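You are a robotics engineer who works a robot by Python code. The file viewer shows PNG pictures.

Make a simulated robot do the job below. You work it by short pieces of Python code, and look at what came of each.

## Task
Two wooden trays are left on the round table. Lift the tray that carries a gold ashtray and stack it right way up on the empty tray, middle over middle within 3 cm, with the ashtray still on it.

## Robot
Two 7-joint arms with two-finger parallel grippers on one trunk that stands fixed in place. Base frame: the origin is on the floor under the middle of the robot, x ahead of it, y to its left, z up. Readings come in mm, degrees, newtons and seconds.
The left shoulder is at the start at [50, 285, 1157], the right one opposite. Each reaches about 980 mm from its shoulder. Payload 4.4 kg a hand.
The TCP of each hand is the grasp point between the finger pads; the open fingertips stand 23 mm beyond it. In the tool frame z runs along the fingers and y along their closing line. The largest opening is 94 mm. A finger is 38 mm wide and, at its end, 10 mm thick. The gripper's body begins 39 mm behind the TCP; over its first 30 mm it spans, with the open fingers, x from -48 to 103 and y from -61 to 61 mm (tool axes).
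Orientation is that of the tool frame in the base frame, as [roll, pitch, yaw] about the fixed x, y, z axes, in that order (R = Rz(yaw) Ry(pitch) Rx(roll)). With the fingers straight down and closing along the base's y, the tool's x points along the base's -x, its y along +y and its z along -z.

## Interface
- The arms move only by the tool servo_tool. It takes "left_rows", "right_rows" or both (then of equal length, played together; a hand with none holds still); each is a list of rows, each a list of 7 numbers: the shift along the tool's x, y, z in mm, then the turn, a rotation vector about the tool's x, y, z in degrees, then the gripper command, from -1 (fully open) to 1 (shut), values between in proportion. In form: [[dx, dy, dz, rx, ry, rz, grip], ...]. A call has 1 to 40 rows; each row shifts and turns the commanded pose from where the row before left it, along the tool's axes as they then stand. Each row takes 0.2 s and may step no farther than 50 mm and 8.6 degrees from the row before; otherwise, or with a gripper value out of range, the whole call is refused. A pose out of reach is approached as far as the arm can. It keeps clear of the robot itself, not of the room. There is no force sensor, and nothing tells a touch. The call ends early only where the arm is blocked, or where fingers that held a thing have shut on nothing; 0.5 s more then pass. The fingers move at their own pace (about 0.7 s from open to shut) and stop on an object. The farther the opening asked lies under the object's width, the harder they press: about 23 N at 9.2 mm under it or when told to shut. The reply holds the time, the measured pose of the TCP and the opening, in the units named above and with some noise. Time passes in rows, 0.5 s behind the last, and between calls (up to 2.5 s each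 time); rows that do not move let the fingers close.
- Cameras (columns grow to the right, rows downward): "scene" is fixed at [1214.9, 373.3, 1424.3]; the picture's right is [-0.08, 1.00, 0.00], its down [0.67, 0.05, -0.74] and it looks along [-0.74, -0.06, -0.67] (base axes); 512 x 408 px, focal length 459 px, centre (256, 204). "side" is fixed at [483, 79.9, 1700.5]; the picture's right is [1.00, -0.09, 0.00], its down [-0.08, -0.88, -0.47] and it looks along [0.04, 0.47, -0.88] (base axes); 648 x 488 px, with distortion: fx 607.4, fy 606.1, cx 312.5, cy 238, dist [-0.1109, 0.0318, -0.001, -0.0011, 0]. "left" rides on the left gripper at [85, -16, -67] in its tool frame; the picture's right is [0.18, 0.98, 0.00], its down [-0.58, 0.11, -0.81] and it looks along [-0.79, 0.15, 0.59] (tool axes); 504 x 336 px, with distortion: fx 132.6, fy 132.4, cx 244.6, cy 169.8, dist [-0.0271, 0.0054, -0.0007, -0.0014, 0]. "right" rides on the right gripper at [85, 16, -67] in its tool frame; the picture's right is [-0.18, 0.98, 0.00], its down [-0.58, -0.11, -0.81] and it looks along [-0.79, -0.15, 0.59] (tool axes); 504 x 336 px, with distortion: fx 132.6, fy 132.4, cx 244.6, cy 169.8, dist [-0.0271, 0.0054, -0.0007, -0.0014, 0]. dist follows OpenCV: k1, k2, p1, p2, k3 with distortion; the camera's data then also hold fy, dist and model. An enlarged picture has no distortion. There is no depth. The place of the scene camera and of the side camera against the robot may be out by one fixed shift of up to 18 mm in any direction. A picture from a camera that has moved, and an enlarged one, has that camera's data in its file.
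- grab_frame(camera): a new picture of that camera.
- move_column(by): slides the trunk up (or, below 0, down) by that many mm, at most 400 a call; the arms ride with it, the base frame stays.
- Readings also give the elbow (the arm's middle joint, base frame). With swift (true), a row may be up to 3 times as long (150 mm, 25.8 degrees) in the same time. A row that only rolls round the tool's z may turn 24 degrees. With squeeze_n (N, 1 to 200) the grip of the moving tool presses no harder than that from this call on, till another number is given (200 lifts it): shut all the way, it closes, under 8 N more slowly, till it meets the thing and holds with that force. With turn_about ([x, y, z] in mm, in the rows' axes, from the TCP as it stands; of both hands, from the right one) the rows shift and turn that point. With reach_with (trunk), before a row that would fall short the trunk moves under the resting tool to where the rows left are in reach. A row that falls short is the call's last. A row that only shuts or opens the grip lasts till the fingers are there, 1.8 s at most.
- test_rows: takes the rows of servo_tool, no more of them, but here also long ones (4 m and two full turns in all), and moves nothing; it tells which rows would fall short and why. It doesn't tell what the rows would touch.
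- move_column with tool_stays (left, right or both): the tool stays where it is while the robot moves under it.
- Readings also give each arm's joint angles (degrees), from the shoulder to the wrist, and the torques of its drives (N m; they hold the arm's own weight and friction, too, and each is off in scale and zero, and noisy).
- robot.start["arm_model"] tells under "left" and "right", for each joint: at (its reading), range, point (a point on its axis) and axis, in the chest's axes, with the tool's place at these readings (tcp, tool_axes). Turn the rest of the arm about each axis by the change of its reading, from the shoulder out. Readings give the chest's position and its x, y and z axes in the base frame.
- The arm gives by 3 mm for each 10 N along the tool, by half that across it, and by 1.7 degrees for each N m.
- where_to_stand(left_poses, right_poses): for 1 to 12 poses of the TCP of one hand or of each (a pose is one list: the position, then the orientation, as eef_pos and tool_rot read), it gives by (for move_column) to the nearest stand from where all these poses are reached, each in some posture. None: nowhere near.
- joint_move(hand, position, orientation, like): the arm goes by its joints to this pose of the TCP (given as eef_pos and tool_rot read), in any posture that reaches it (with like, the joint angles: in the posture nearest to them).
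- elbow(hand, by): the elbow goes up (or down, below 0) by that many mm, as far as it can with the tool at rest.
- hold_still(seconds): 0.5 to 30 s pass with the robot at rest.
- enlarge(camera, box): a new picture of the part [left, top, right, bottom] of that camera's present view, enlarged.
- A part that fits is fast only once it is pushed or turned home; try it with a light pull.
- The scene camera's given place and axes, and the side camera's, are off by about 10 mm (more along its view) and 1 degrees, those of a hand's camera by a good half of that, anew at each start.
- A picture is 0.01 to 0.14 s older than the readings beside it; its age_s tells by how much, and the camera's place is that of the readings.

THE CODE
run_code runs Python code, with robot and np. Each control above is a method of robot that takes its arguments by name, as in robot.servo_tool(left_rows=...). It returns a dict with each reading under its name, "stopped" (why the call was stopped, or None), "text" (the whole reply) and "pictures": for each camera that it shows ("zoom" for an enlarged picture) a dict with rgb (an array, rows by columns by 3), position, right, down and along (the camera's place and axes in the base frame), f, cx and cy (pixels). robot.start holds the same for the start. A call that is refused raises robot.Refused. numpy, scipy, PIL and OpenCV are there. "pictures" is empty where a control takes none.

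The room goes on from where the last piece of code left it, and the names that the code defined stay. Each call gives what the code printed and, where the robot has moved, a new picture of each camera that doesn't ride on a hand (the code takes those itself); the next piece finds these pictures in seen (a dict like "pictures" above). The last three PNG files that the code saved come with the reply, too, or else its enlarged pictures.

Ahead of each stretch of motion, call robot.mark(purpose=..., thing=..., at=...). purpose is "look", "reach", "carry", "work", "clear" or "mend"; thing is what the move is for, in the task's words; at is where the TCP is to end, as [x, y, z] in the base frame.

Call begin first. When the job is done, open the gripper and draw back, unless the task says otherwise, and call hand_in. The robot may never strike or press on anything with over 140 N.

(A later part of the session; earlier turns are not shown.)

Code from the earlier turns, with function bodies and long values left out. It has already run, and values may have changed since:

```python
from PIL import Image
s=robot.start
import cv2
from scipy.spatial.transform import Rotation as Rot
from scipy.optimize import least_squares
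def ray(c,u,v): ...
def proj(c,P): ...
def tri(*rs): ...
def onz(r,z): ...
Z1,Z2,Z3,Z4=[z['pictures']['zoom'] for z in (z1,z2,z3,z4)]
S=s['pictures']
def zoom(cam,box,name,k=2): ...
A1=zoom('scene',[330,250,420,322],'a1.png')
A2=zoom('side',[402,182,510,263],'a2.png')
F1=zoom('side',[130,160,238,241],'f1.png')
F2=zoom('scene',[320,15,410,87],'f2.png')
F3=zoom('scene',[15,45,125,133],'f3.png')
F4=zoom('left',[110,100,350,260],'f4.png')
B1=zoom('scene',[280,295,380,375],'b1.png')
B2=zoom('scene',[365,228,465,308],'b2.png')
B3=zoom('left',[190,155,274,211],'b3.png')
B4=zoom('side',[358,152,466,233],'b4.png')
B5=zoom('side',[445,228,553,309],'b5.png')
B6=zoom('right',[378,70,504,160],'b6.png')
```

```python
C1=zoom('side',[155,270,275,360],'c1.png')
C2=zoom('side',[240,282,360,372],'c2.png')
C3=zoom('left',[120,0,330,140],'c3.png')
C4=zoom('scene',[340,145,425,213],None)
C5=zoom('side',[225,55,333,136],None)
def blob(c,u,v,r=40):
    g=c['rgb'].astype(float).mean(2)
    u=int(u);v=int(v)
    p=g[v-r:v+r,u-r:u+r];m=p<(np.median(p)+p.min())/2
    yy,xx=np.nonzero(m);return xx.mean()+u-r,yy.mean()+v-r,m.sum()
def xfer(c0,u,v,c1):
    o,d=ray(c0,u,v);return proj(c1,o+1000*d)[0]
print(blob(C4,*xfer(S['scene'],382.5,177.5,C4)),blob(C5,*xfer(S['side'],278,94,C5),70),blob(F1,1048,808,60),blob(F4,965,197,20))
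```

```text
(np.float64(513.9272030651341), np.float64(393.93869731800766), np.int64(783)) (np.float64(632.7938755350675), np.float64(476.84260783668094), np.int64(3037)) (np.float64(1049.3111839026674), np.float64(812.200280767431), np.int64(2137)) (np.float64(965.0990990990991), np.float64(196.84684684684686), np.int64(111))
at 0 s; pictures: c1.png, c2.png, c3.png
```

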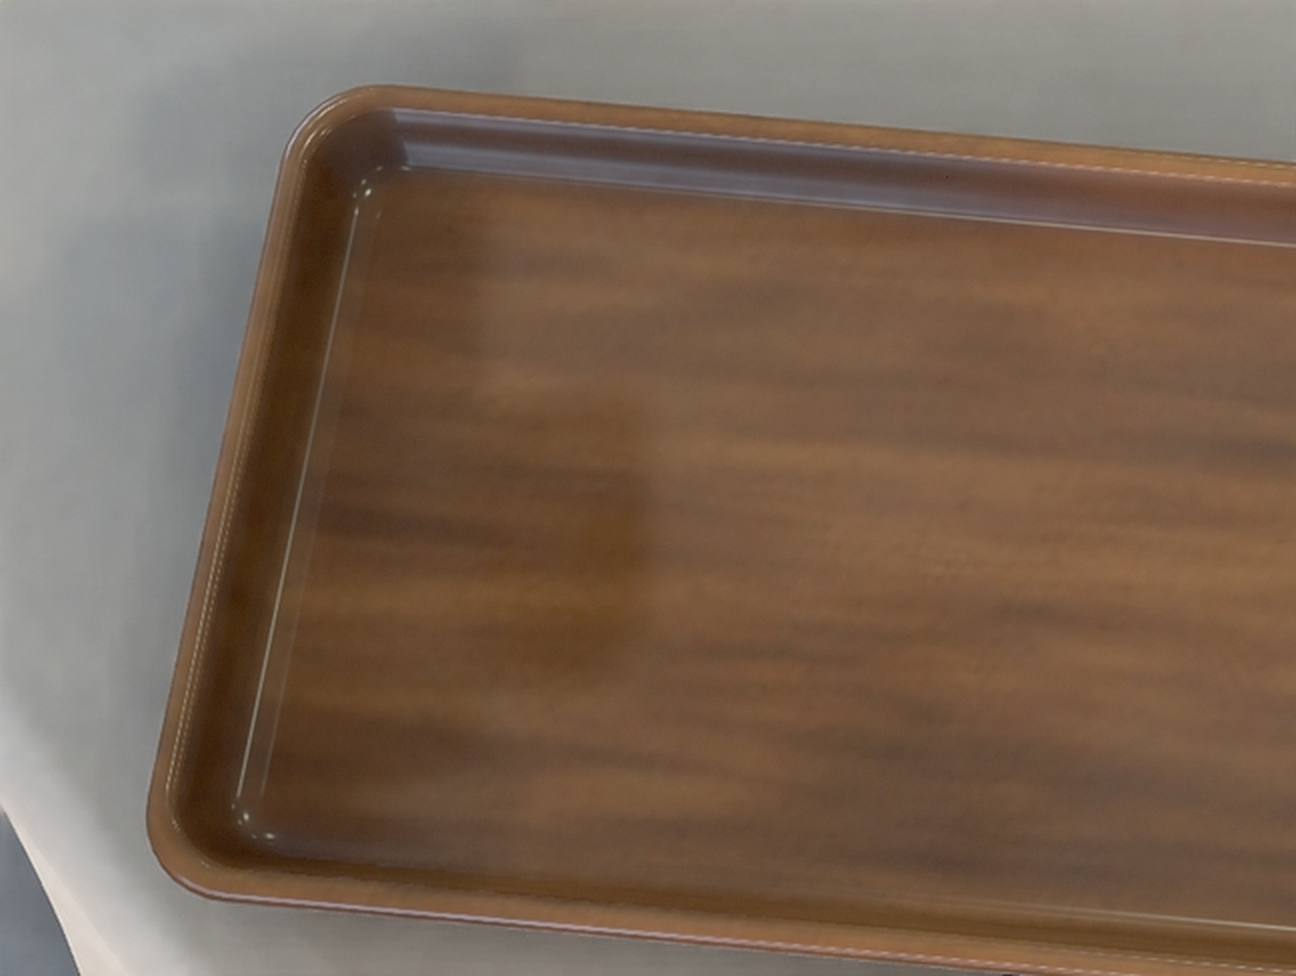

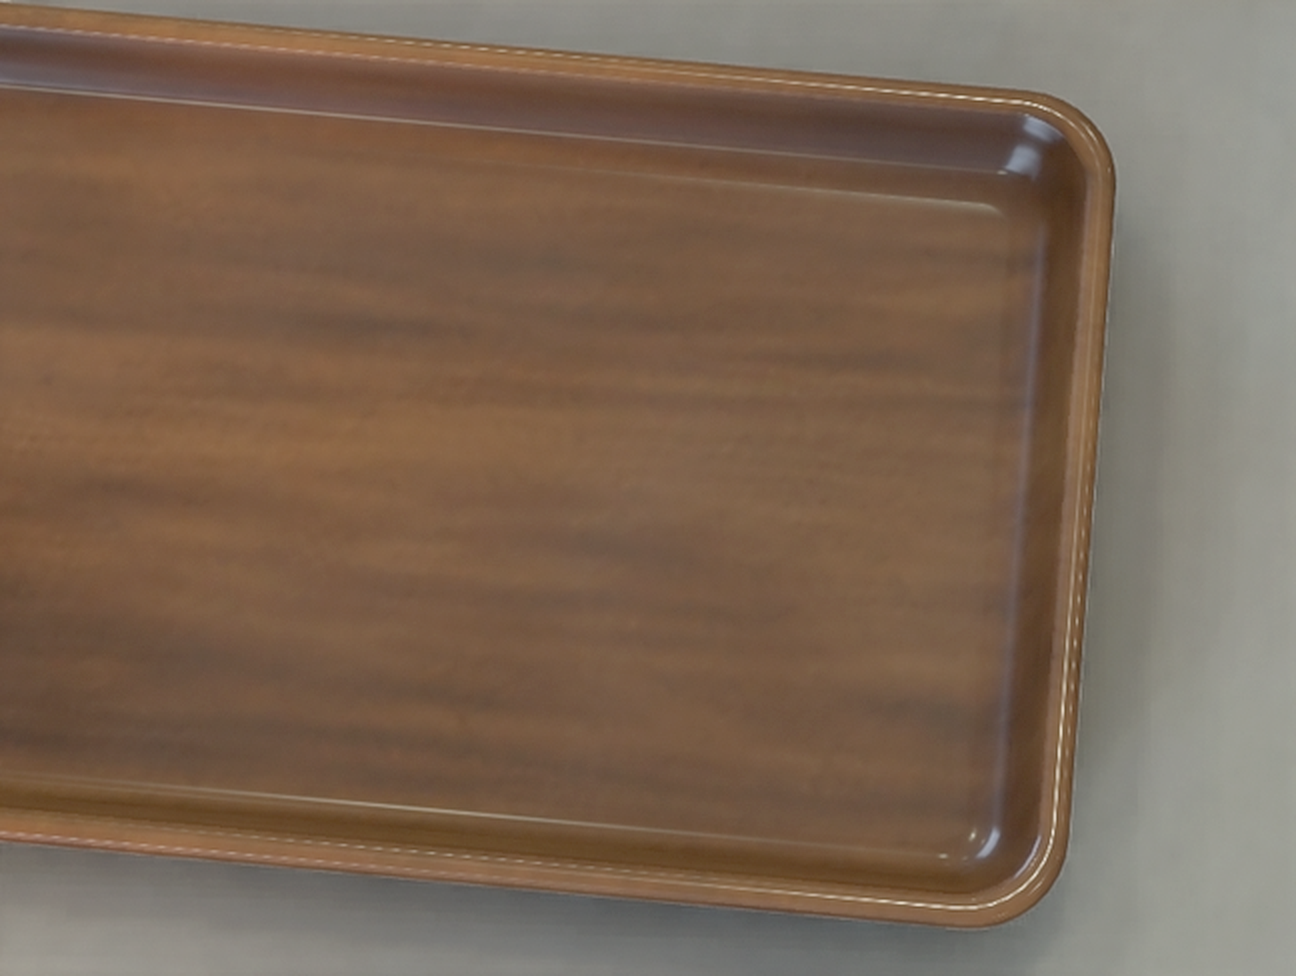

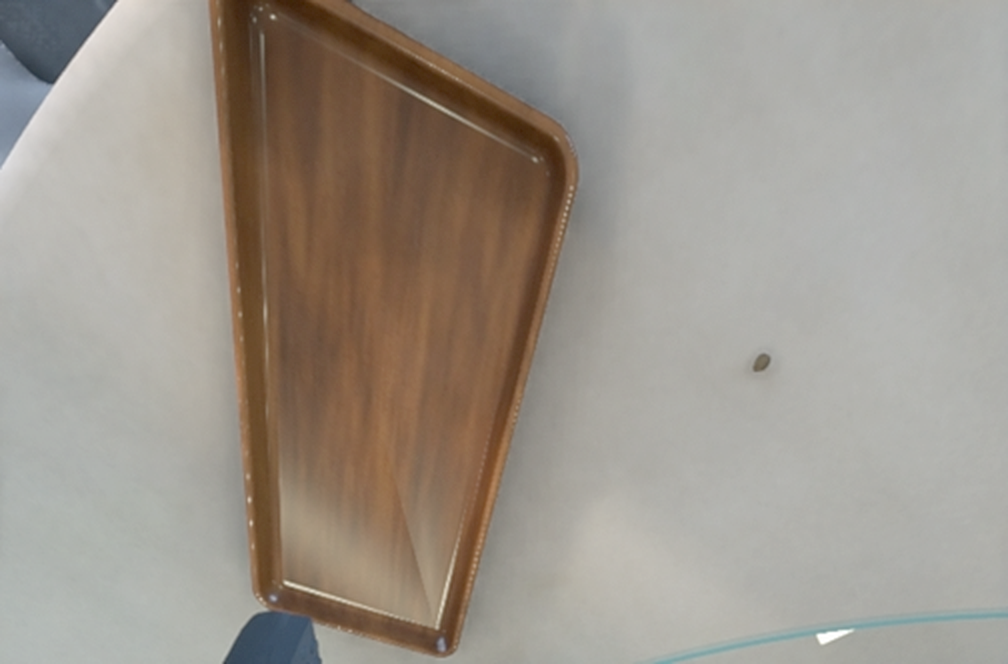

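```python
def RR(rpy): return Rot.from_euler('xyz',rpy,degrees=True).as_matrix()
Z4b=dict(Z4);Z4b['f']=Z4['f']*2;Z4b['cx']=Z4['cx']*2+.5;Z4b['cy']=Z4['cy']*2+.5;Z4b['rgb']=np.array(Image.open('z4.png'))
# average readings
rd=[robot.grab_frame(camera='left') for i in range(8)]
print(rd[0].keys())
for r in rd: print(r.get('left_eef_pos'),r.get('left_tool_rot'),r['pictures']['left']['position'])
for c in (F4,B3,C3,B6): print(c['position'],c['along']*100)
```

```text
dict_keys(['stopped', 'text', 'taken', 'pictures'])
None None [ 279.2  506.5 1118.2]
None None [ 279.2  506.5 1118.2]
None None [ 279.2  506.5 1118.2]
None None [ 279.2  506.5 1118.2]
None None [ 279.2  506.5 1118.2]
None None [ 279.2  506.5 1118.2]
None None [ 279.2  506.5 1118.2]
None None [ 279.2  506.5 1118.2]
[ 279.2  506.5 1118.2] [ 79.2  14.9 -59.1]
[ 279.2  506.5 1118.2] [ 79.2  14.9 -59.1]
[ 279.2  506.5 1118.2] [ 79.2  14.9 -59.1]
[ 502.7   56.8 1133.3] [ 79.3 -14.8 -59.2]
at 0 s; pictures: none, as the robot has not moved
```

```python
from scipy.spatial import ConvexHull
pL=np.array([362.0,524.8,1050.6]);RL=RR([180,0,180]);pR=np.array([588.7,42.9,1066.0])
camn=['scene','side','left','right']
def adj(c,d):
    c=dict(c);Rm=Rot.from_rotvec(d[3:],degrees=True).as_matrix()
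    c['position']=c['position']+d[:3]
    for k in ('right','down','along'): c[k]=Rm@c[k]
    return c
def rrect(L_,W_,r,n=8):
    P=[]
    for i,(sx,sy) in enumerate([(1,1),(-1,1),(-1,-1),(1,-1)]):
        for a in np.linspace(0,np.pi/2,n)+i*np.pi/2:
            P.append([sx*(L_/2-r)+r*np.cos(a),sy*(W_/2-r)+r*np.sin(a)])
    return np.array(P)
def traypts(sh):
    L_,W_,r,h,ins=sh
    out=[]
    for i_,z_ in [(1.5,0),(0.45,-0.45),(0,-1.5),(0.3,-3),(ins-1.2,-h+1.5),(ins,-h)]:
        p=rrect(L_-2*i_,W_-2*i_,max(r-i_,3));out.append(np.c_[p,np.full(len(p),z_)])
    return np.vstack(out)
def place(P,q):
    Rm=RR([q[4] if len(q)>4 else 0,q[5] if len(q)>4 else 0,q[3]]);return P@Rm.T+np.array(q[:3])
def sil(c,P,pts):
    uv=proj(c,P);eq=ConvexHull(uv).equations
    return (np.array(pts,float)@eq[:,:2].T+eq[:,2]).max(1)
known=[('left',F4,(313,127),pL+RL@[18.3,-47,22.3]),('left',F4,(759,195),pL+RL@[18.3,47,22.3]),('left',F4,(338,245),pL+RL@[-18.3,-47,22.3]),('left',F4,(696,290),pL+RL@[-18.3,47,22.3]),
('scene',F2,(193,661),pL+RL@[-18.3,-47,22.3]),('scene',F2,(759,689),pL+RL@[-18.3,47,22.3]),('scene',F2,(731,590),pL+RL@[18.3,47,22.3]),
('scene',F3,(277,651),pR+RL@[-18.3,-47,22.3]),('scene',F3,(361,546),pR+RL@[18.3,-47,22.3]),('scene',F3,(812,682),pR+RL@[-18.3,47,22.3]),
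('side',F1,(568,856),pL+RL@[19,-55.5,23]),('side',F1,(922,829),pL+RL@[-19,-55.5,23])]
free=[[('scene',C4,(514,393)),('side',F1,(1049,809)),('left',C3,(761,362))],
[('side',C5,(633,477)),('left',F4,(965,197))],
[('scene',A1,(489,531)),('side',A2,(587,577))],
[('scene',A1,(655,702)),('side',A2,(958,378)),('left',B3,(488,476)),('right',B6,(664,471))],
[('scene',A1,(745,226)),('side',A2,(340,272))],
]
silA=[('scene',B1,[(277,2),(180,72),(100,133),(74,195),(100,250),(300,441),(610,747),(700,783),(775,755),(1020,531)]),
('scene',B2,[(2,249),(240,73),(295,57),(360,79),(600,243),(880,436),(913,492),(895,535),(600,805)]),
('side',B4,[(97,660),(120,602),(330,371),(560,131),(625,112),(690,131),(1000,338),(1250,503),(130,725),(470,970)]),
('side',B5,[(808,2),(1095,193),(1134,265),(1120,318),(920,587),(720,857),(650,885),(590,870),(300,668),(2,459)]),
('left',B3,[(82,393),(200,456),(320,514),(400,492),(700,396),(870,341),(885,320),(800,228),(680,128),(400,248),(120,361)]),
('right',B6,[(125,515),(165,568),(225,627),(400,560),(550,497),(150,465),(500,277),(1000,16)])]
silB=[('scene',Z4b,[(400,91),(570,114),(735,143),(758,170),(704,430),(645,695),(590,725),(400,692),(230,658),(185,610),(276,355),(368,110)]),
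('side',C1,[(380,85),(800,120),(1290,162),(283,158),(215,478),(146,820),(215,900),(600,936),(980,974)]),
('side',C2,[(50,6),(600,53),(1040,91),(1116,180),(1093,510),(1067,855),(980,928),(500,888),(4,843)]),
('left',C3,[(209,4),(231,300),(252,592),(350,633),(445,657),(462,640),(520,415),(578,175),(560,122),(450,56)])]
# ashtray rim (centre line of rim) points
rimP=[('scene',A1,[(470,100),(600,117),(300,137),(220,196),(190,410),(260,530),(400,625),(550,670),(800,623),(880,540),(904,430),(870,322)]),
('side',A2,[(600,144),(450,176),(800,195),(900,265),(1005,480),(985,600),(900,710),(750,770),(450,708),(330,590),(277,430)]),
('left',B3,[(324,430),(400,486),(560,480),(606,430),(470,361),(400,365)]),
('right',B6,[(556,470),(620,495),(850,425),(950,375),(850,263),(950,225)])]
def unpack(x):
    return dict(zip(camn,x[:24].reshape(4,6))),x[24:28],x[28:32],x[32:37],x[37:41],x[41:].reshape(-1,3)
def res(x,show=False):
    D,qA,qB,sh,ash,FP=unpack(x);r=[]
    for n in camn:
        sg=(12,1.0) if n in('scene','side') else (4,0.5)
        r+=list(D[n][:3]/sg[0])+list(D[n][3:]/sg[1])
    for n,c,uv,P in known:
        c=adj(c,D[n]);e=(proj(c,P)[0]-uv)/c['f']*((P-c['position'])@c['along']);r+=list(e/1.0)
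        if show:print('k',n,e)
    for P,obs in zip(FP,free):
        for n,c,uv in obs:
            c=adj(c,D[n]);e=(proj(c,P)[0]-uv)/c['f']*((P-c['position'])@c['along']);r+=list(e/0.7)
            if show:print('f',n,e)
    T=traypts(sh)
    for q,sl in((qA,silA),(qB,silB)):
        P=place(T,q)
        for n,c,pts in sl:
            c=adj(c,D[n]);e=sil(c,P,pts)/c['f']*((q[:3]-c['position'])@c['along']);r+=list(e/0.5)
            if show:print('s',n,e)
    for n,c,pts in rimP:
        c=adj(c,D[n]);e=np.array([np.linalg.norm(onz(ray(c,*p),ash[2])[:2]-ash[:2])-ash[3] for p in pts]);r+=list(e/(0.5 if n in('scene','side') else 1.2))
        if show:print('a',n,e)
    return np.array(r)
x0=np.r_[np.zeros(24),757,530,836,-45.5,428,421,777,-10.3,270,130,12,18,7,757,530,858,49,np.concatenate([tri(*[ray(c,*uv) for n,c,uv in o])[0] for o in free])]
sol=least_squares(res,x0,loss='soft_l1')
res(sol.x,True)
D,qA,qB,sh,ash,FP=unpack(sol.x)
np.set_printoptions(precision=2)
print(D,qA,qB,sh,ash,FP,sep='\n')
sd_=np.sqrt(np.diag(np.linalg.inv(sol.jac.T@sol.jac)));print(sd_[24:41])
print('ash in tray',RR([0,0,qA[3]]).T@(ash[:3]-qA[:3]))
```

```text
k left [1.1 0.3]
k left [-0.4 -0.5]
k left [1.4 0.7]
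k left [-0.2 -0.6]
k scene [ 1.3 -0.1]
k scene [-0.6 -0.3]
k scene [-0.4 -0.1]
k scene [-0.1  0.3]
k scene [ 0.1 -0.3]
k scene [-0.8 -0. ]
k side [-0.3  0. ]
k side [-0.5  0.1]
f scene [-0.3  0. ]
f side [-0.1  0.2]
f left [0.5 0.3]
f side [0.1 0.2]
f left [0.2 0.1]
f scene [ 0.1 -0. ]
f side [0.  0.1]
f scene [ 0.4 -0.1]
f side [-0.5 -0.2]
f left [-0.4 -0. ]
f right [-0.3  0.2]
f scene [ 0.3 -0.1]
f side [0.1 0.3]
s scene [-0.   0.2  0.2  0.2 -0.2 -0.6  0.1 -0.2  0.1  0.1]
s scene [-0.2 -0.1  0.1 -0.1 -0.1 -0.   0.2 -0.1 -0.1]
s side [ 0.  -0.4  0.1 -0.1  0.   0.1 -0.3 -0.3 -0.2  0.1]
s side [ 0.1  0.1  0.3 -0.  -0.2  0.1  0.2 -0.2 -0.1  0. ]
s left [ 0.1 -2.   0.  -0.5 -0.2 -0.1 -0.8  0.3 -0.2 -1.9 -0.2]
s right [ 0.3 -0.3  0.1  0.2  0.2 -0.1  0.8 -0.1]
s scene [ 0.   0.5  0.5 -0.5 -0.1  0.1 -0.3  0.8  0.7 -0.1  0.  -0.1]
s side [ 0.1  0.  -0.  -0.3 -0.2  0.2 -0.  -0.1  0.5]
s side [ 0.1  0.1  0.3 -0.  -0.2 -0.1  0.1  0.2  0.1]
s left [-0.4 -0.2  0.9  0.2  0.3  0.6  0.3 -0.8 -0.2  0.7]
a scene [-0.3  0.2 -0.2  0.3 -0.1  0.7 -0.  -0.  -0.1  0.2  0.3  0.1]
a side [ 0.2 -0.  -0.2 -0.1 -0.2 -0.1  0.2 -0.2  0.1  0.   0.3]
a left [-0.9  1.8 -0.1 -0.8 -0.2 -0.1]
a right [ 0.2  0.3 -1.1 -1.4 -2.  -1.2]
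{'scene': array([ 3.04,  8.24, 18.75,  0.73, -0.51,  0.24]), 'side': array([-4.8 ,  7.35, 11.86, -0.36, -0.42,  0.24]), 'left': array([-9.81,  6.13, -0.85,  0.26,  0.34,  0.18]), 'right': array([-3.23, -0.14, -1.38,  0.21,  0.66, -0.18])}
[758.39 541.85 841.5  -45.24]
[426.57 430.43 778.21 -10.27]
[274.77 132.81  15.56  17.3   11.42]
[758.19 541.64 867.52  49.38]
[[363.15 618.4  763.35]
 [489.16 863.24 824.58]
 [758.49 542.02 831.23]
 [806.1  553.76 860.48]
 [724.08 576.73 861.45]]
[0.79 1.42 0.91 0.21 0.75 0.59 0.83 0.23 0.53 0.3  0.57 1.81 1.97 0.78
 1.45 0.88 0.14]
ash in tray [ 0.   -0.3  26.02]
at 0 s; pictures: none, as the robot has not moved
```

```python
from PIL import ImageDraw
def strip(c,q,side,srange):
    Rm=RR([0,0,q[3]]);n={'+x':[1,0,0],'-x':[-1,0,0],'+y':[0,1,0],'-y':[0,-1,0]}[side];n=np.array(n,float)
    t=np.array([0,1,0.]) if 'x' in side else np.array([1,0,0.])
    half=sh[0]/2 if 'x' in side else sh[1]/2
    us=np.arange(-40,10,0.05);ss=np.linspace(*srange,50)
    P=(n[None,None]*(half+us)[None,:,None]+t[None,None]*ss[:,None,None])@Rm.T+q[:3]
    uv=proj(c,P.reshape(-1,3)).reshape(50,-1,2).astype(np.float32)
    im=cv2.remap(c['rgb'],uv[...,0],uv[...,1],cv2.INTER_CUBIC)
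    v=q[:3]+Rm@n*half-c['position'];return (v@(Rm@n))/-v[2],im
items=[('scene',B1,qA,'-y',(80,110)),('scene',B1,qA,'+x',(-20,20)),('scene',B1,qA,'+y',(80,110)),('scene',B2,qA,'-x',(-20,20)),('scene',B2,qA,'-y',(-110,-80)),
('side',B4,qA,'-x',(-20,20)),('side',B4,qA,'+y',(-110,-70)),('side',B4,qA,'-y',(-110,-80)),('side',B5,qA,'+x',(-20,20)),
('side',C1,qB,'-x',(-20,20)),('side',C1,qB,'+y',(-100,-60)),('side',C1,qB,'-y',(-100,-60)),('side',C2,qB,'+x',(-20,20)),('scene',Z4b,qB,'-x',(-20,20)),('scene',Z4b,qB,'-y',(-20,20)),('scene',Z4b,qB,'+y',(-20,20)),('scene',Z4b,qB,'+x',(-20,20)),('left',B3,qA,'-y',(-110,-70)),('left',B3,qA,'+y',(-110,-70)),('right',B6,qA,'-y',(-30,10))]
st=[strip(adj(c,D[n]),q,sd,sr) for n,c,q,sd,sr in items];st.sort(key=lambda a:a[0])
im=np.vstack([a[1] for a in st]);im=(255*np.clip(im/170.,0,1)**0.65).astype(np.uint8)
im=Image.fromarray(im);dr=ImageDraw.Draw(im)
for i,a in enumerate(st):
    dr.text((5,i*50+20),'%.2f'%a[0],fill='yellow')
    for u in range(-35,10,5): dr.line([((u+40)*20,i*50),((u+40)*20,i*50+6)],fill='cyan')
for u in range(-35,10,5): dr.text(((u+40)*20+2,8),str(u),fill='cyan')
im.save('prof.png')
```

```text
at 0 s; pictures: prof.png
```

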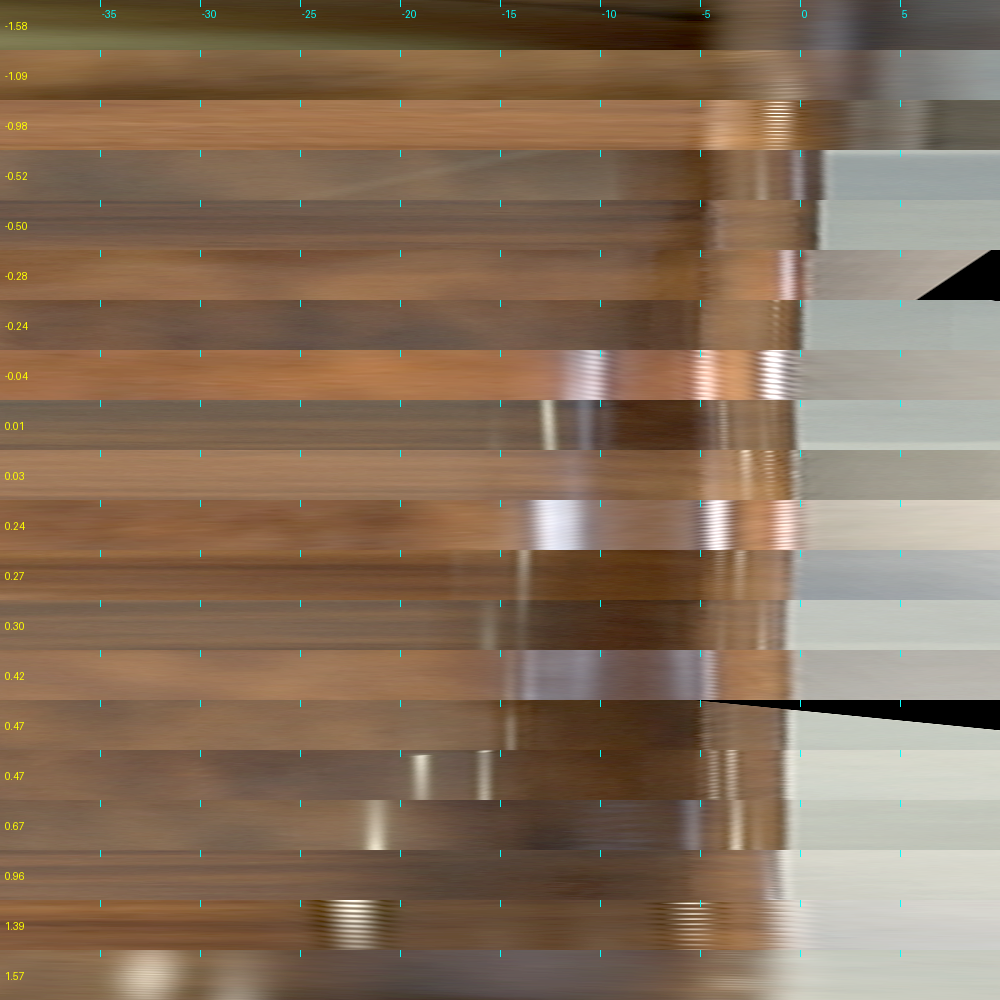

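```python
from scipy.spatial.transform import Slerp
def toolR(yaw,tilt):
    # tool x = tray -x, fingers lean toward tray +y
    return RR([0,0,yaw])@RR([tilt,0,0])@RL
def g_of(w): return float(1-2*w/94.)
def rows_from(p,Rm,poses):
    rows=[]
    for p2,R2,g in poses:
        rows.append([*map(float,Rm.T@(p2-p)),*map(float,Rot.from_matrix(Rm.T@R2).as_rotvec(degrees=True)),float(g)]);p,Rm=p2,R2
    return rows
def ease(t): return t*t*(3-2*t)
def seg(p0,R0,p1,R1,n,g0,g1=None,e=ease,via=None):
    g1=g0 if g1 is None else g1
    sl=Slerp([0,1],Rot.from_matrix([R0,R1]));out=[]
    for i in range(1,n+1):
        t=min(1,e(i/n))
        p=p0+(p1-p0)*t if via is None else (1-t)**2*p0+2*t*(1-t)*via+t*t*p1
        out.append((p,sl(t).as_matrix(),g0+(g1-g0)*min(1,i/n*1.4)))
    return out
Rg=toolR(qA[3],27)
tipg=place(np.array([-41,-55.,-9.5]),qA)
pg=tipg-23*Rg[:,2];ppre=pg-32*Rg[:,2]
print(pg,ppre,Rot.from_matrix(Rg).as_euler('xyz',degrees=True))
Rp=toolR(qB[3],42);pp=place(np.array([-41,-58.,8]),qB)-23*Rp[:,2]
Rl=toolR(qA[3],45)
t=robot.test_rows(left_rows=rows_from(pL,RL,[(ppre,Rg,0),(pg,Rg,0),(pg+[0,0,40],Rl,0),(pp+[0,0,80],Rp,0),(pp,Rp,0),(pp-100*Rp[:,2],Rp,0)]))
print(t['text'])
```

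```text
[683.06 524.89 852.49] [672.74 514.66 881.  ] [153.     0.   134.76]
left hand would fall short: row 5, 6 (row 5: joint 1, 2 at its end (1 is at the shoulder); short by 45.0 mm and 0.0 degrees; another posture of the arm reaches the last pose; with reach_with the robot looks for a place from which the rows are in reach)
at 0 s; pictures: scene, side
```

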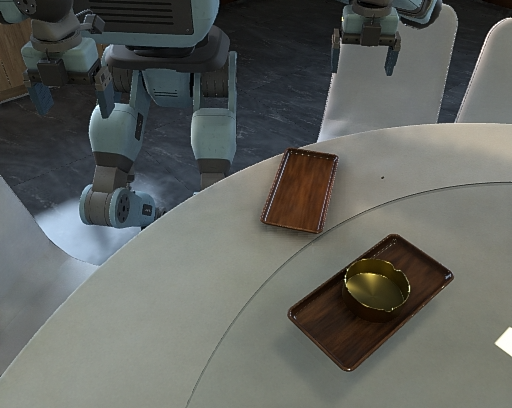

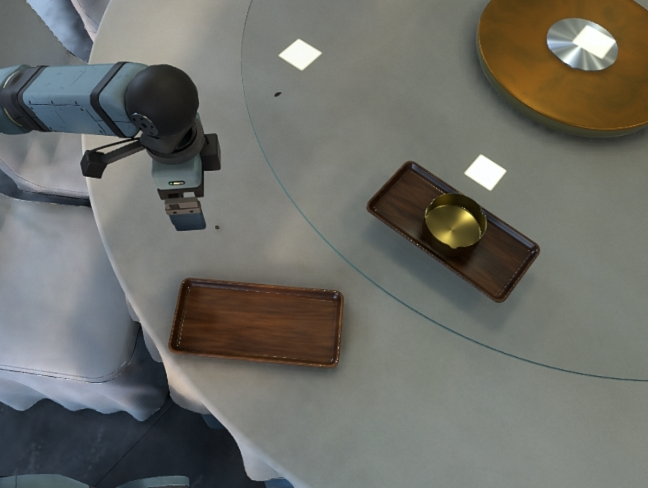

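```python
def pose6(p,Rm): return [*map(float,p),*map(float,Rot.from_matrix(Rm).as_euler('xyz',degrees=True))]
print(robot.where_to_stand(left_poses=[pose6(pg,Rg),pose6(pp,Rp),pose6(pp-100*Rp[:,2],Rp)])['text'])
for up in (80,140,200,260,320):
  for tl in (42,55):
    d=np.array([0,0,-up]);Rp=toolR(qB[3],tl);Rl=toolR(qA[3],tl)
    t=robot.test_rows(left_rows=rows_from(pL,RL,[(ppre+d,Rg,0),(pg+d,Rg,0),(pg+d+[0,0,40],Rl,0),(pp+d+[0,0,80],Rp,0),(pp+d,Rp,0),(pp+d-60*Rp[:,2]+[0,0,60],Rp,0)]))
    print(up,tl,t['text'])
```

```text
by: 0.0
80 42 left hand would fall short: row 1, 2, 3, 4, 5, 6 (row 1: joint 1, 2 at its end (1 is at the shoulder); short by 15.0 mm and 2.0 degrees; another posture of the arm reaches the last pose; with reach_with the robot looks for a place from which the rows are in reach)
80 55 left hand would fall short: row 1, 2, 3, 4, 5, 6 (row 1: joint 1, 2 at its end (1 is at the shoulder); short by 15.0 mm and 2.0 degrees; another posture of the arm reaches the last pose; with reach_with the robot looks for a place from which the rows are in reach)
140 42 left hand would fall short: row 1, 2, 3, 4, 5, 6 (row 1: joint 1, 2 at its end (1 is at the shoulder); short by 67.0 mm and 8.0 degrees; another posture of the arm reaches the last pose; with reach_with the robot looks for a place from which the rows are in reach)
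140 55 left hand would fall short: row 1, 2, 3, 4, 5, 6 (row 1: joint 1, 2 at its end (1 is at the shoulder); short by 67.0 mm and 8.0 degrees; another posture of the arm reaches the last pose; with reach_with the robot looks for a place from which the rows are in reach)
200 42 left hand would fall short: row 1, 2, 3, 4, 5, 6 (row 1: joint 1, 2 at its end (1 is at the shoulder); short by 119.0 mm and 12.0 degrees; another posture of the arm reaches the last pose; with reach_with the robot looks for a place from which the rows are in reach)
200 55 left hand would fall short: row 1, 2, 3, 4, 5, 6 (row 1: joint 1, 2 at its end (1 is at the shoulder); short by 119.0 mm and 12.0 degrees; another posture of the arm reaches the last pose; with reach_with the robot looks for a place from which the rows are in reach)
260 42 left hand would fall short: row 1, 2, 3, 4, 5, 6 (row 1: joint 1, 2 at its end (1 is at the shoulder); short by 173.0 mm and 17.0 degrees; another posture of the arm reaches the last pose; with reach_with the robot looks for a place from which the rows are in reach)
260 55 left hand would fall short: row 1, 2, 3, 4, 5, 6 (row 1: joint 1, 2 at its end (1 is at the shoulder); short by 173.0 mm and 17.0 degrees; another posture of the arm reaches the last pose; with reach_with the robot looks for a place from which the rows are in reach)
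320 42 left hand would fall short: row 1, 2, 3, 4, 5, 6 (row 1: joint 1, 2 at its end (1 is at the shoulder); short by 227.0 mm and 20.0 degrees; another posture of the arm reaches the last pose; with reach_with the robot looks for a place from which the rows are in reach)
320 55 left hand would fall short: row 1, 2, 3, 4, 5, 6 (row 1: joint 1, 2 at its end (1 is at the shoulder); short by 227.0 mm and 20.0 degrees; another posture of the arm reaches the last pose; with reach_with the robot looks for a place from which the rows are in reach)
at 0 s; pictures: scene, side
```

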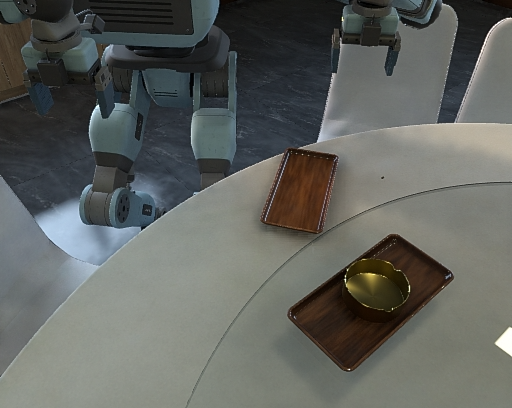

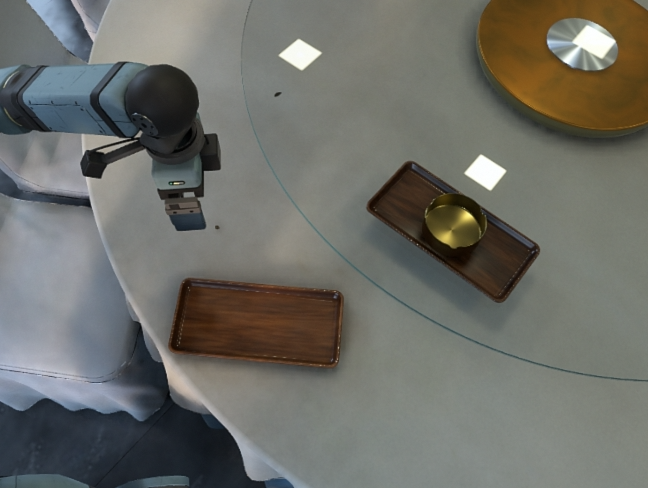

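```python
am=s['arm_model']['left'];q0=np.array(am['at']);rng=np.array(am['range']);PT=np.array(am['point']);AX=np.array(am['axis']);AX/=np.linalg.norm(AX,axis=1)[:,None]
chest=np.array(s['chest position'])
def fk(q,up=0):
    Rm=np.eye(3);t=np.zeros(3);pts=[]
    for i in range(7):
        pts.append(Rm@PT[i]+t)
        Ri=cv2.Rodrigues(AX[i]*np.radians(q[i]-q0[i]))[0]
        t=t+Rm@(PT[i]-Ri@PT[i]);Rm=Rm@Ri
    o=chest+[0,0,up]
    return Rm@np.array(am['tcp'])+t+o,Rm@np.array(am['tool_axes']).T,np.array(pts)+o
def ik(p,Rm,qs,up=0,w=0.01):
    def f(q):
        a,b,_=fk(q,up);return np.r_[a-p,3*np.degrees(cv2.Rodrigues(b@Rm.T)[0].ravel()),w*(q-qs)]
    r=least_squares(f,np.clip(qs,rng[:,0]+.1,rng[:,1]-.1),bounds=(rng[:,0],rng[:,1]),max_nfev=60);return r.x,np.linalg.norm(r.fun[:6])
np.set_printoptions(precision=0)
Rp=toolR(qB[3],42)
rs=np.random.RandomState(0)
for up in (0,150):
  for nm,(p,Rm) in (('grasp',(pg,Rg)),('place',(pp,Rp))):
    out=[]
    for k in range(14):
        q,e=ik(p,Rm,np.array([20,rs.uniform(-20,100),rs.uniform(-40,90),100,80,-80,30.]),up)
        if e<1: out.append(np.r_[q,fk(q,up)[2][3]])
    out.sort(key=lambda a:a[8]);print(up,nm);print(np.array(out))
np.set_printoptions(precision=2)
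```

```text
0 grasp
[[ 32.  32. -11.  85.  15. -94. -43. 255. 506. 864.]
 [ 32.  33. -11.  85.  15. -94. -43. 254. 509. 865.]
 [ 33.  37. -18.  85.  21. -92. -38. 251. 536. 886.]
 [ 34.  38. -19.  85.  22. -92. -37. 251. 541. 890.]
 [ 34.  38. -19.  85.  22. -92. -37. 251. 542. 891.]
 [ 34.  40. -21.  85.  24. -91. -35. 250. 549. 898.]
 [ 35.  42. -24.  85.  26. -90. -34. 250. 558. 907.]
 [ 36.  42. -25.  85.  26. -90. -33. 250. 561. 909.]
 [ 36.  42. -25.  85.  26. -90. -33. 250. 561. 909.]
 [ 37.  44. -29.  85.  29. -89. -31. 250. 573. 924.]
 [ 38.  46. -31.  85.  31. -88. -29. 250. 578. 931.]
 [ 40.  47. -34.  85.  33. -87. -28. 251. 587. 942.]
 [ 43.  50. -40.  85.  36. -85. -25. 252. 598. 961.]
 [ 49.  54. -52.  85.  42. -81. -20. 256. 615. 997.]]
0 place
[[  -9.   10.  -10.  130.  -38. -115.  -17.    8.  355.  745.]
 [  -9.   10.  -10.  130.  -38. -115.  -17.    8.  355.  745.]
 [  -9.   10.  -10.  130.  -38. -115.  -17.    8.  355.  745.]
 [  -9.   10.  -10.  130.  -38. -115.  -17.    8.  355.  745.]
 [  -9.   10.  -10.  130.  -38. -115.  -17.    8.  355.  745.]
 [  58.   58.  -97.  130.   38. -115.   65.  252.  632. 1029.]
 [  58.   58.  -97.  130.   38. -115.   65.  252.  632. 1029.]
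 [  58.   58.  -97.  130.   38. -115.   65.  252.  632. 1029.]
 [  58.   58.  -97.  130.   38. -115.   65.  252.  632. 1029.]
 [  58.   58.  -96.  130.   38. -115.   65.  252.  632. 1029.]
 [  58.   58.  -96.  130.   38. -115.   65.  252.  632. 1029.]
 [  58.   58.  -96.  130.   38. -115.   65.  252.  632. 1029.]
 [  58.   58.  -96.  130.   38. -115.   65.  252.  632. 1029.]
 [  58.   58.  -96.  130.   38. -115.   65.  252.  632. 1029.]]
150 grasp
[[  27.   30.  -16.   73.   13.  -76.  -39.  231.  493.  989.]
 [  32.   39.  -33.   73.   24.  -73.  -28.  238.  544. 1034.]
 [  32.   40.  -34.   73.   24.  -73.  -28.  239.  545. 1035.]
 [  33.   41.  -37.   73.   26.  -72.  -27.  241.  552. 1043.]
 [  35.   43.  -42.   73.   29.  -70.  -24.  245.  562. 1058.]
 [  36.   44.  -44.   73.   30.  -70.  -23.  247.  567. 1064.]
 [  37.   44.  -46.   73.   31.  -70.  -22.  248.  569. 1068.]
 [  37.   44.  -46.   73.   31.  -69.  -22.  249.  570. 1069.]
 [  38.   45.  -48.   73.   32.  -69.  -21.  251.  573. 1075.]
 [  38.   45.  -48.   73.   32.  -69.  -21.  251.  573. 1075.]
 [  40.   46.  -52.   73.   34.  -68.  -19.  255.  579. 1086.]
 [  42.   47.  -56.   73.   36.  -67.  -18.  259.  584. 1096.]
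 [  43.   47.  -57.   73.   36.  -67.  -18.  259.  584. 1097.]
 [  43.   48.  -58.   73.   37.  -66.  -17.  261.  585. 1101.]]
150 place
[[ -14.   12.  -13.  112.  -34.  -98.    1.  -31.  368.  903.]
 [ -13.   15.  -15.  112.  -31. -100.    4.  -24.  390.  907.]
 [ -13.   17.  -17.  112.  -30. -101.    5.  -19.  404.  910.]
 [ -13.   17.  -17.  112.  -30. -101.    5.  -19.  404.  910.]
 [ -11.   21.  -21.  112.  -26. -103.   10.   -7.  432.  918.]
 [ -11.   23.  -22.  112.  -25. -104.   11.   -3.  440.  920.]
 [  -8.   27.  -26.  112.  -20. -106.   16.   13.  469.  931.]
 [  -4.   34.  -35.  112.  -13. -108.   24.   44.  511.  953.]
 [  10.   45.  -55.  112.    3. -110.   41.  118.  572. 1007.]
 [  11.   45.  -55.  112.    3. -110.   42.  118.  572. 1007.]
 [  11.   45.  -55.  112.    4. -110.   42.  119.  572. 1008.]
 [  17.   48.  -63.  112.    8. -109.   47.  144.  584. 1027.]
 [  20.   49.  -68.  112.   11. -109.   50.  159.  590. 1038.]
 [  23.   49.  -71.  112.   13. -108.   52.  167.  592. 1044.]]
at 0 s; pictures: none, as the robot has not moved
```

```python
for up in (150,200,250):
  for tl in (42,55):
    d=np.array([0,0,-up]);Rp=toolR(qB[3],tl);Rl=toolR(qA[3],tl)
    t=robot.test_rows(left_rows=rows_from(pL,RL,[(pL+d,RL,0),(ppre+d,Rg,0),(pg+d,Rg,0),(pg+d+[0,0,40],Rl,0),(pp+d+[0,0,80],Rp,0),(pp+d,Rp,0),(pp+d-60*Rp[:,2]+[0,0,60],toolR(qB[3],30),0)]))
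    print(up,tl,t['text'])
np.set_printoptions(precision=0)
for up in (200,250):
  for nm,(p,Rm) in (('grasp',(pg,Rg)),('over',(pp+[0,0,80],toolR(qB[3],50))),('place',(pp,toolR(qB[3],50)))):
    out=[]
    for q3 in (0,-30,-60,-90):
        q,e=ik(p,Rm,np.array([20,20-q3/2,q3,100,10,-80,0.]),up)
        out.append(np.r_[q,fk(q,up)[2][3],e])
    print(up,nm);print(np.array(out))
np.set_printoptions(precision=2)
```

```text
150 42 every row is in reach
150 55 every row is in reach
200 42 every row is in reach
200 55 every row is in reach
250 42 every row is in reach
250 55 every row is in reach
200 grasp
[[  27.   30.  -19.   66.   13.  -69.  -37.  232.  487. 1037.    0.]
 [  30.   35.  -31.   66.   21.  -67.  -30.  239.  521. 1064.    0.]
 [  37.   42.  -50.   66.   31.  -63.  -21.  256.  556. 1109.    0.]
 [  46.   46.  -67.   66.   38.  -59.  -14.  275.  575. 1150.    0.]]
200 over
[[ -13.   14.  -16.  114.  -42. -103.    1.  -24.  379.  954.    0.]
 [  -2.   34.  -37.  114.  -20. -115.   22.   54.  511. 1003.    0.]
 [  -2.   34.  -37.  114.  -20. -115.   23.   55.  512. 1003.    0.]
 [  40.   50.  -91.  114.   20. -115.   62.  232.  595. 1138.    0.]]
200 place
[[ -11.   19.  -24.  103.  -35.  -99.   15.   -5.  418.  962.    0.]
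 [   2.   36.  -47.  103.  -15. -108.   34.   78.  518. 1008.    0.]
 [   9.   40.  -57.  103.   -7. -109.   41.  114.  542. 1030.    0.]
 [  23.   44.  -75.  103.    6. -109.   53.  176.  565. 1069.    0.]]
250 grasp
[[  27.   27.  -19.   58.   11.  -63.  -38.  239.  468. 1079.    0.]
 [  31.   33.  -34.   58.   20.  -61.  -29.  247.  505. 1107.    0.]
 [  37.   38.  -51.   58.   29.  -58.  -21.  263.  535. 1144.    0.]
 [  44.   42.  -69.   58.   37.  -54.  -14.  283.  552. 1180.    0.]]
250 over
[[ -10.   21.  -24.  107.  -34. -103.   13.   -3.  430. 1016.    0.]
 [   1.   36.  -44.  107.  -16. -111.   30.   70.  520. 1059.    0.]
 [   8.   40.  -53.  107.   -8. -112.   38.  106.  546. 1082.    0.]
 [  25.   46.  -76.  107.    8. -112.   54.  182.  576. 1133.    0.]]
250 place
[[  -9.   20.  -27.   95.  -34.  -95.   21.    6.  419. 1011.    0.]
 [  -1.   30.  -43.   95.  -20. -101.   33.   61.  486. 1038.    0.]
 [  10.   37.  -60.   95.   -7. -104.   45.  120.  527. 1071.    0.]
 [  19.   41.  -74.   95.    2. -104.   53.  166.  544. 1096.    0.]]
at 0 s; pictures: scene, side
```

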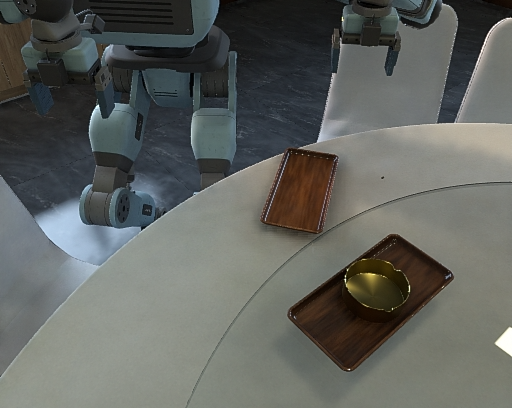

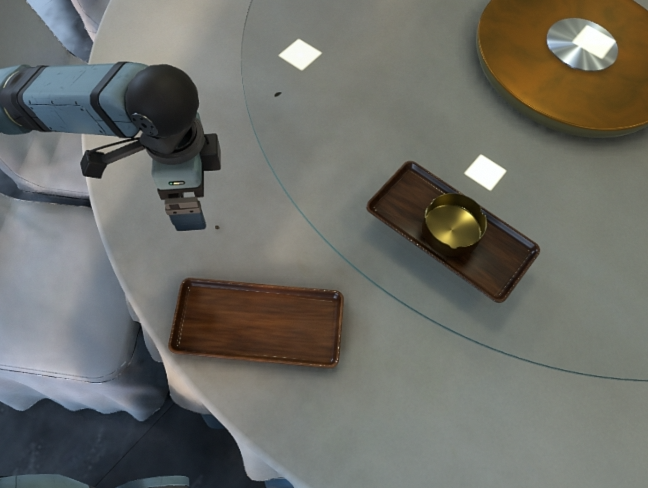

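```python
robot.mark(purpose='reach',thing='tray that carries the gold ashtray',at=[float(a) for a in pg])
r=robot.move_column(by=220,tool_stays='left');print(r['text'])
def cur(r): return np.array(r['left_eef_pos'],float),RR(r['left_tool_rot'])
p1,R1=cur(r)
print('fk',fk(np.array(r['left_joint angles']),r['chest position'][2]-chest[2])[0])
for tl in (38,55):
    Rp=toolR(qB[3],tl);Rl=toolR(qA[3],tl)
    t=robot.test_rows(left_rows=rows_from(p1,R1,[(ppre,Rg,0),(pg,Rg,0),(pg+[0,0,40],Rl,0),(pp+[0,0,80],Rp,0),(pp,Rp,0),(pp-60*Rp[:,2]+[0,0,60],toolR(qB[3],30),0)]))
    print(tl,t['text'])
```

```text
t: 3.7
left_eef_pos: [361.6, 523.4, 1049.8]
left_tool_rot: [179.9, 0.0, -179.9]
left_grip_width: 93.9
left_joint angles: [-24.5, 60.6, 15.8, 123.1, 61.6, -95.3, 21.5]
left_joint torques: [5.11, 23.61, 5.01, 5.04, -0.07, -0.21, 0.05]
left_elbow: [-18.0, 651.1, 1185.4]
right_eef_pos: [588.0, 42.3, 1284.0]
right_tool_rot: [-179.9, 0.0, -179.9]
right_grip_width: 94.0
right_joint angles: [92.1, 9.7, -83.0, 84.5, -88.6, 97.5, -104.9]
right_joint torques: [25.83, 0.6, 11.25, -0.17, -0.04, 0.04, 0.04]
right_elbow: [469.2, -337.2, 1394.2]
trunk travel left (down, up): [-456.0, 107.0]
chest position: [0.5, -0.4, 1376.4]
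chest axes: [[1.0, 0.0, 0.0], [0.0, 1.0, 0.0], [0.0, 0.0, 1.0]]
fk [ 362.14  524.97 1049.82]
38 every row is in reach
55 every row is in reach
at 4 s; pictures: scene, side
```

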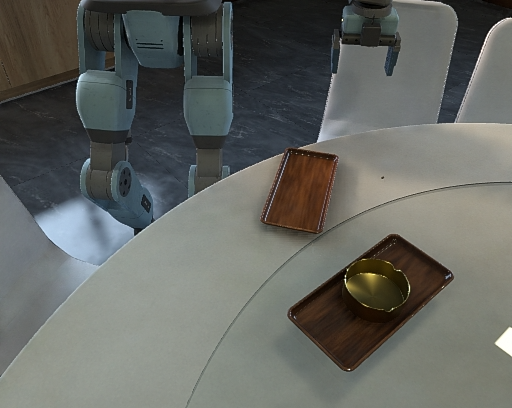

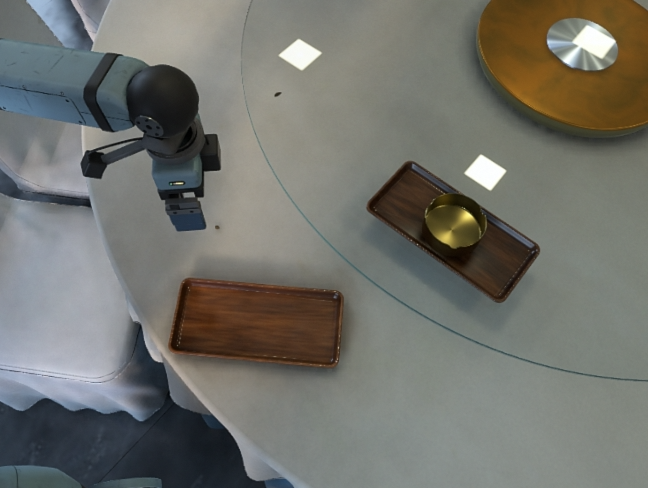

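```python
p1=np.array([361.9,524.3,1050.0]);R1=RL
poses=seg(p1,R1,ppre,Rg,15,-1,g_of(14),via=ppre-110*Rg[:,2])
rows=rows_from(p1,R1,poses)
print(max(np.linalg.norm(a[:3]) for a in rows),max(np.linalg.norm(a[3:6]) for a in rows))
Rp=toolR(qB[3],50);Rl=toolR(qA[3],50)
t=robot.test_rows(left_rows=rows_from(p1,R1,poses+[(pg,Rg,0),(pg+[0,0,40],Rl,0),(pp+[0,0,80],Rp,0),(pp,Rp,0),(pp-60*Rp[:,2]+[0,0,60],toolR(qB[3],30),0)]));print(t['text'])
if 'every row' in t['text']:
    robot.mark(purpose='reach',thing='tray that carries the gold ashtray',at=[float(a) for a in pg])
    r=robot.servo_tool(left_rows=rows);print(r['text']);print(ppre)
    print('fk',fk(np.array(r['left_joint angles']),r['chest position'][2]-chest[2])[0])
    Lp=robot.grab_frame(camera='left')['pictures']['left']
    Image.fromarray(Lp['rgb']).resize((1008,672),Image.LANCZOS).save('l.png')
```

```text
40.433131162798404 5.224359555505438
every row is in reach
t: 7.0
left_eef_pos: [671.4, 514.3, 879.4]
left_tool_rot: [152.9, 0.1, 134.9]
left_grip_width: 14.4
left_joint angles: [31.6, 40.1, -39.8, 70.5, 25.2, -67.7, -23.5]
left_joint torques: [25.08, 17.11, 4.44, 6.04, -0.9, 0.06, -0.02]
left_elbow: [237.5, 543.8, 1100.9]
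right_eef_pos: [588.4, 41.1, 1285.2]
right_tool_rot: [-179.9, 0.0, -179.9]
right_grip_width: 94.0
right_joint angles: [92.2, 9.7, -83.0, 84.5, -88.5, 97.6, -104.9]
right_joint torques: [25.49, -0.26, 10.86, 0.05, -0.12, -0.08, -0.05]
right_elbow: [467.3, -338.1, 1393.5]
left joints allow a turn about the tool's z of: [170.0, -280.0]
trunk travel left (down, up): [-456.0, 107.0]
chest position: [0.4, -0.3, 1376.4]
chest axes: [[1.0, 0.0, 0.0001], [0.0, 1.0, -0.0001], [-0.0001, 0.0001, 1.0]]
[672.74 514.66 881.  ]
fk [671.84 515.26 879.12]
at 7 s; pictures: scene, side, l.png
```

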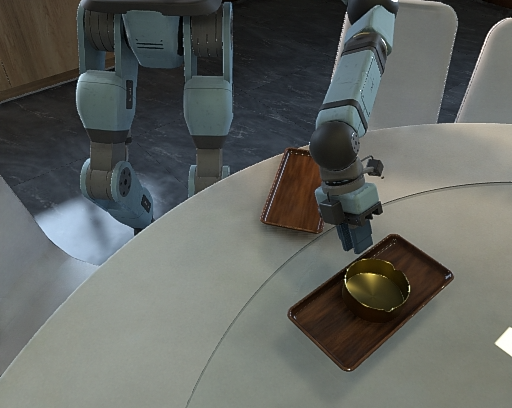

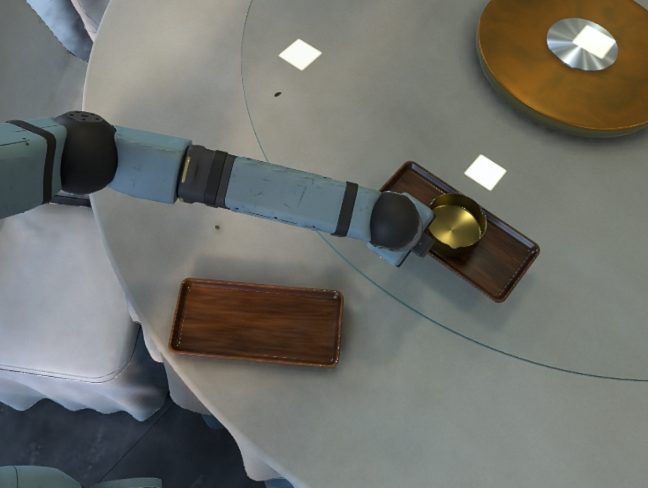

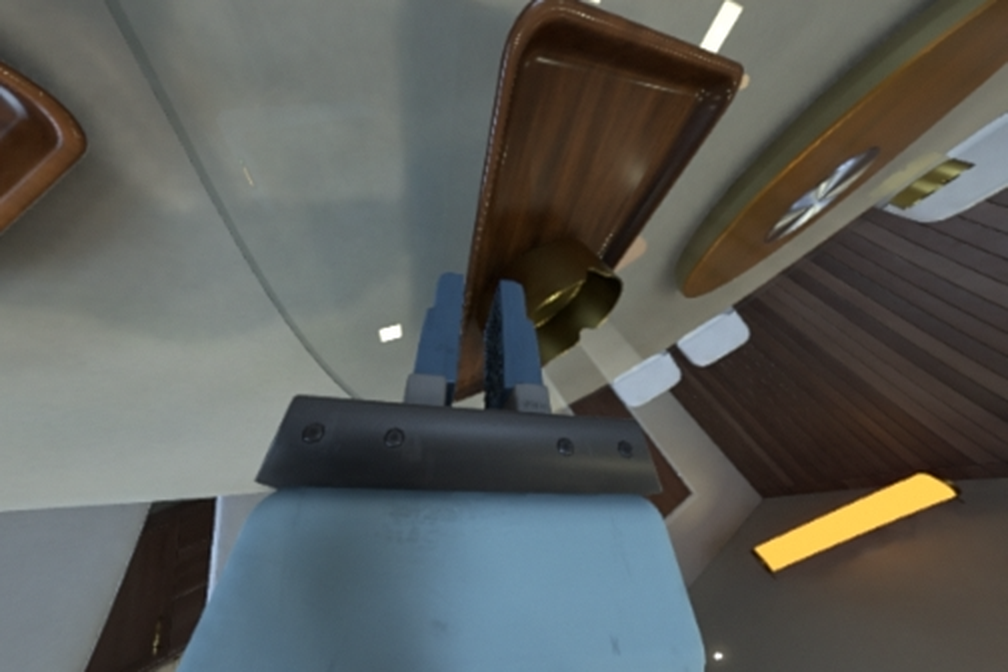

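```python
r_pre=r
G1=zoom('left',[200,0,410,140],'g1.png')
G2=zoom('left',[195,110,330,200],'g2.png')
G3=zoom('scene',[315,205,405,277],'g3.png')
G4=zoom('left',[0,20,150,120],None)
print(G1['position'])
```

```text
[580.8 541.5 933.7]
at 7 s; pictures: g1.png, g2.png, g3.png
```

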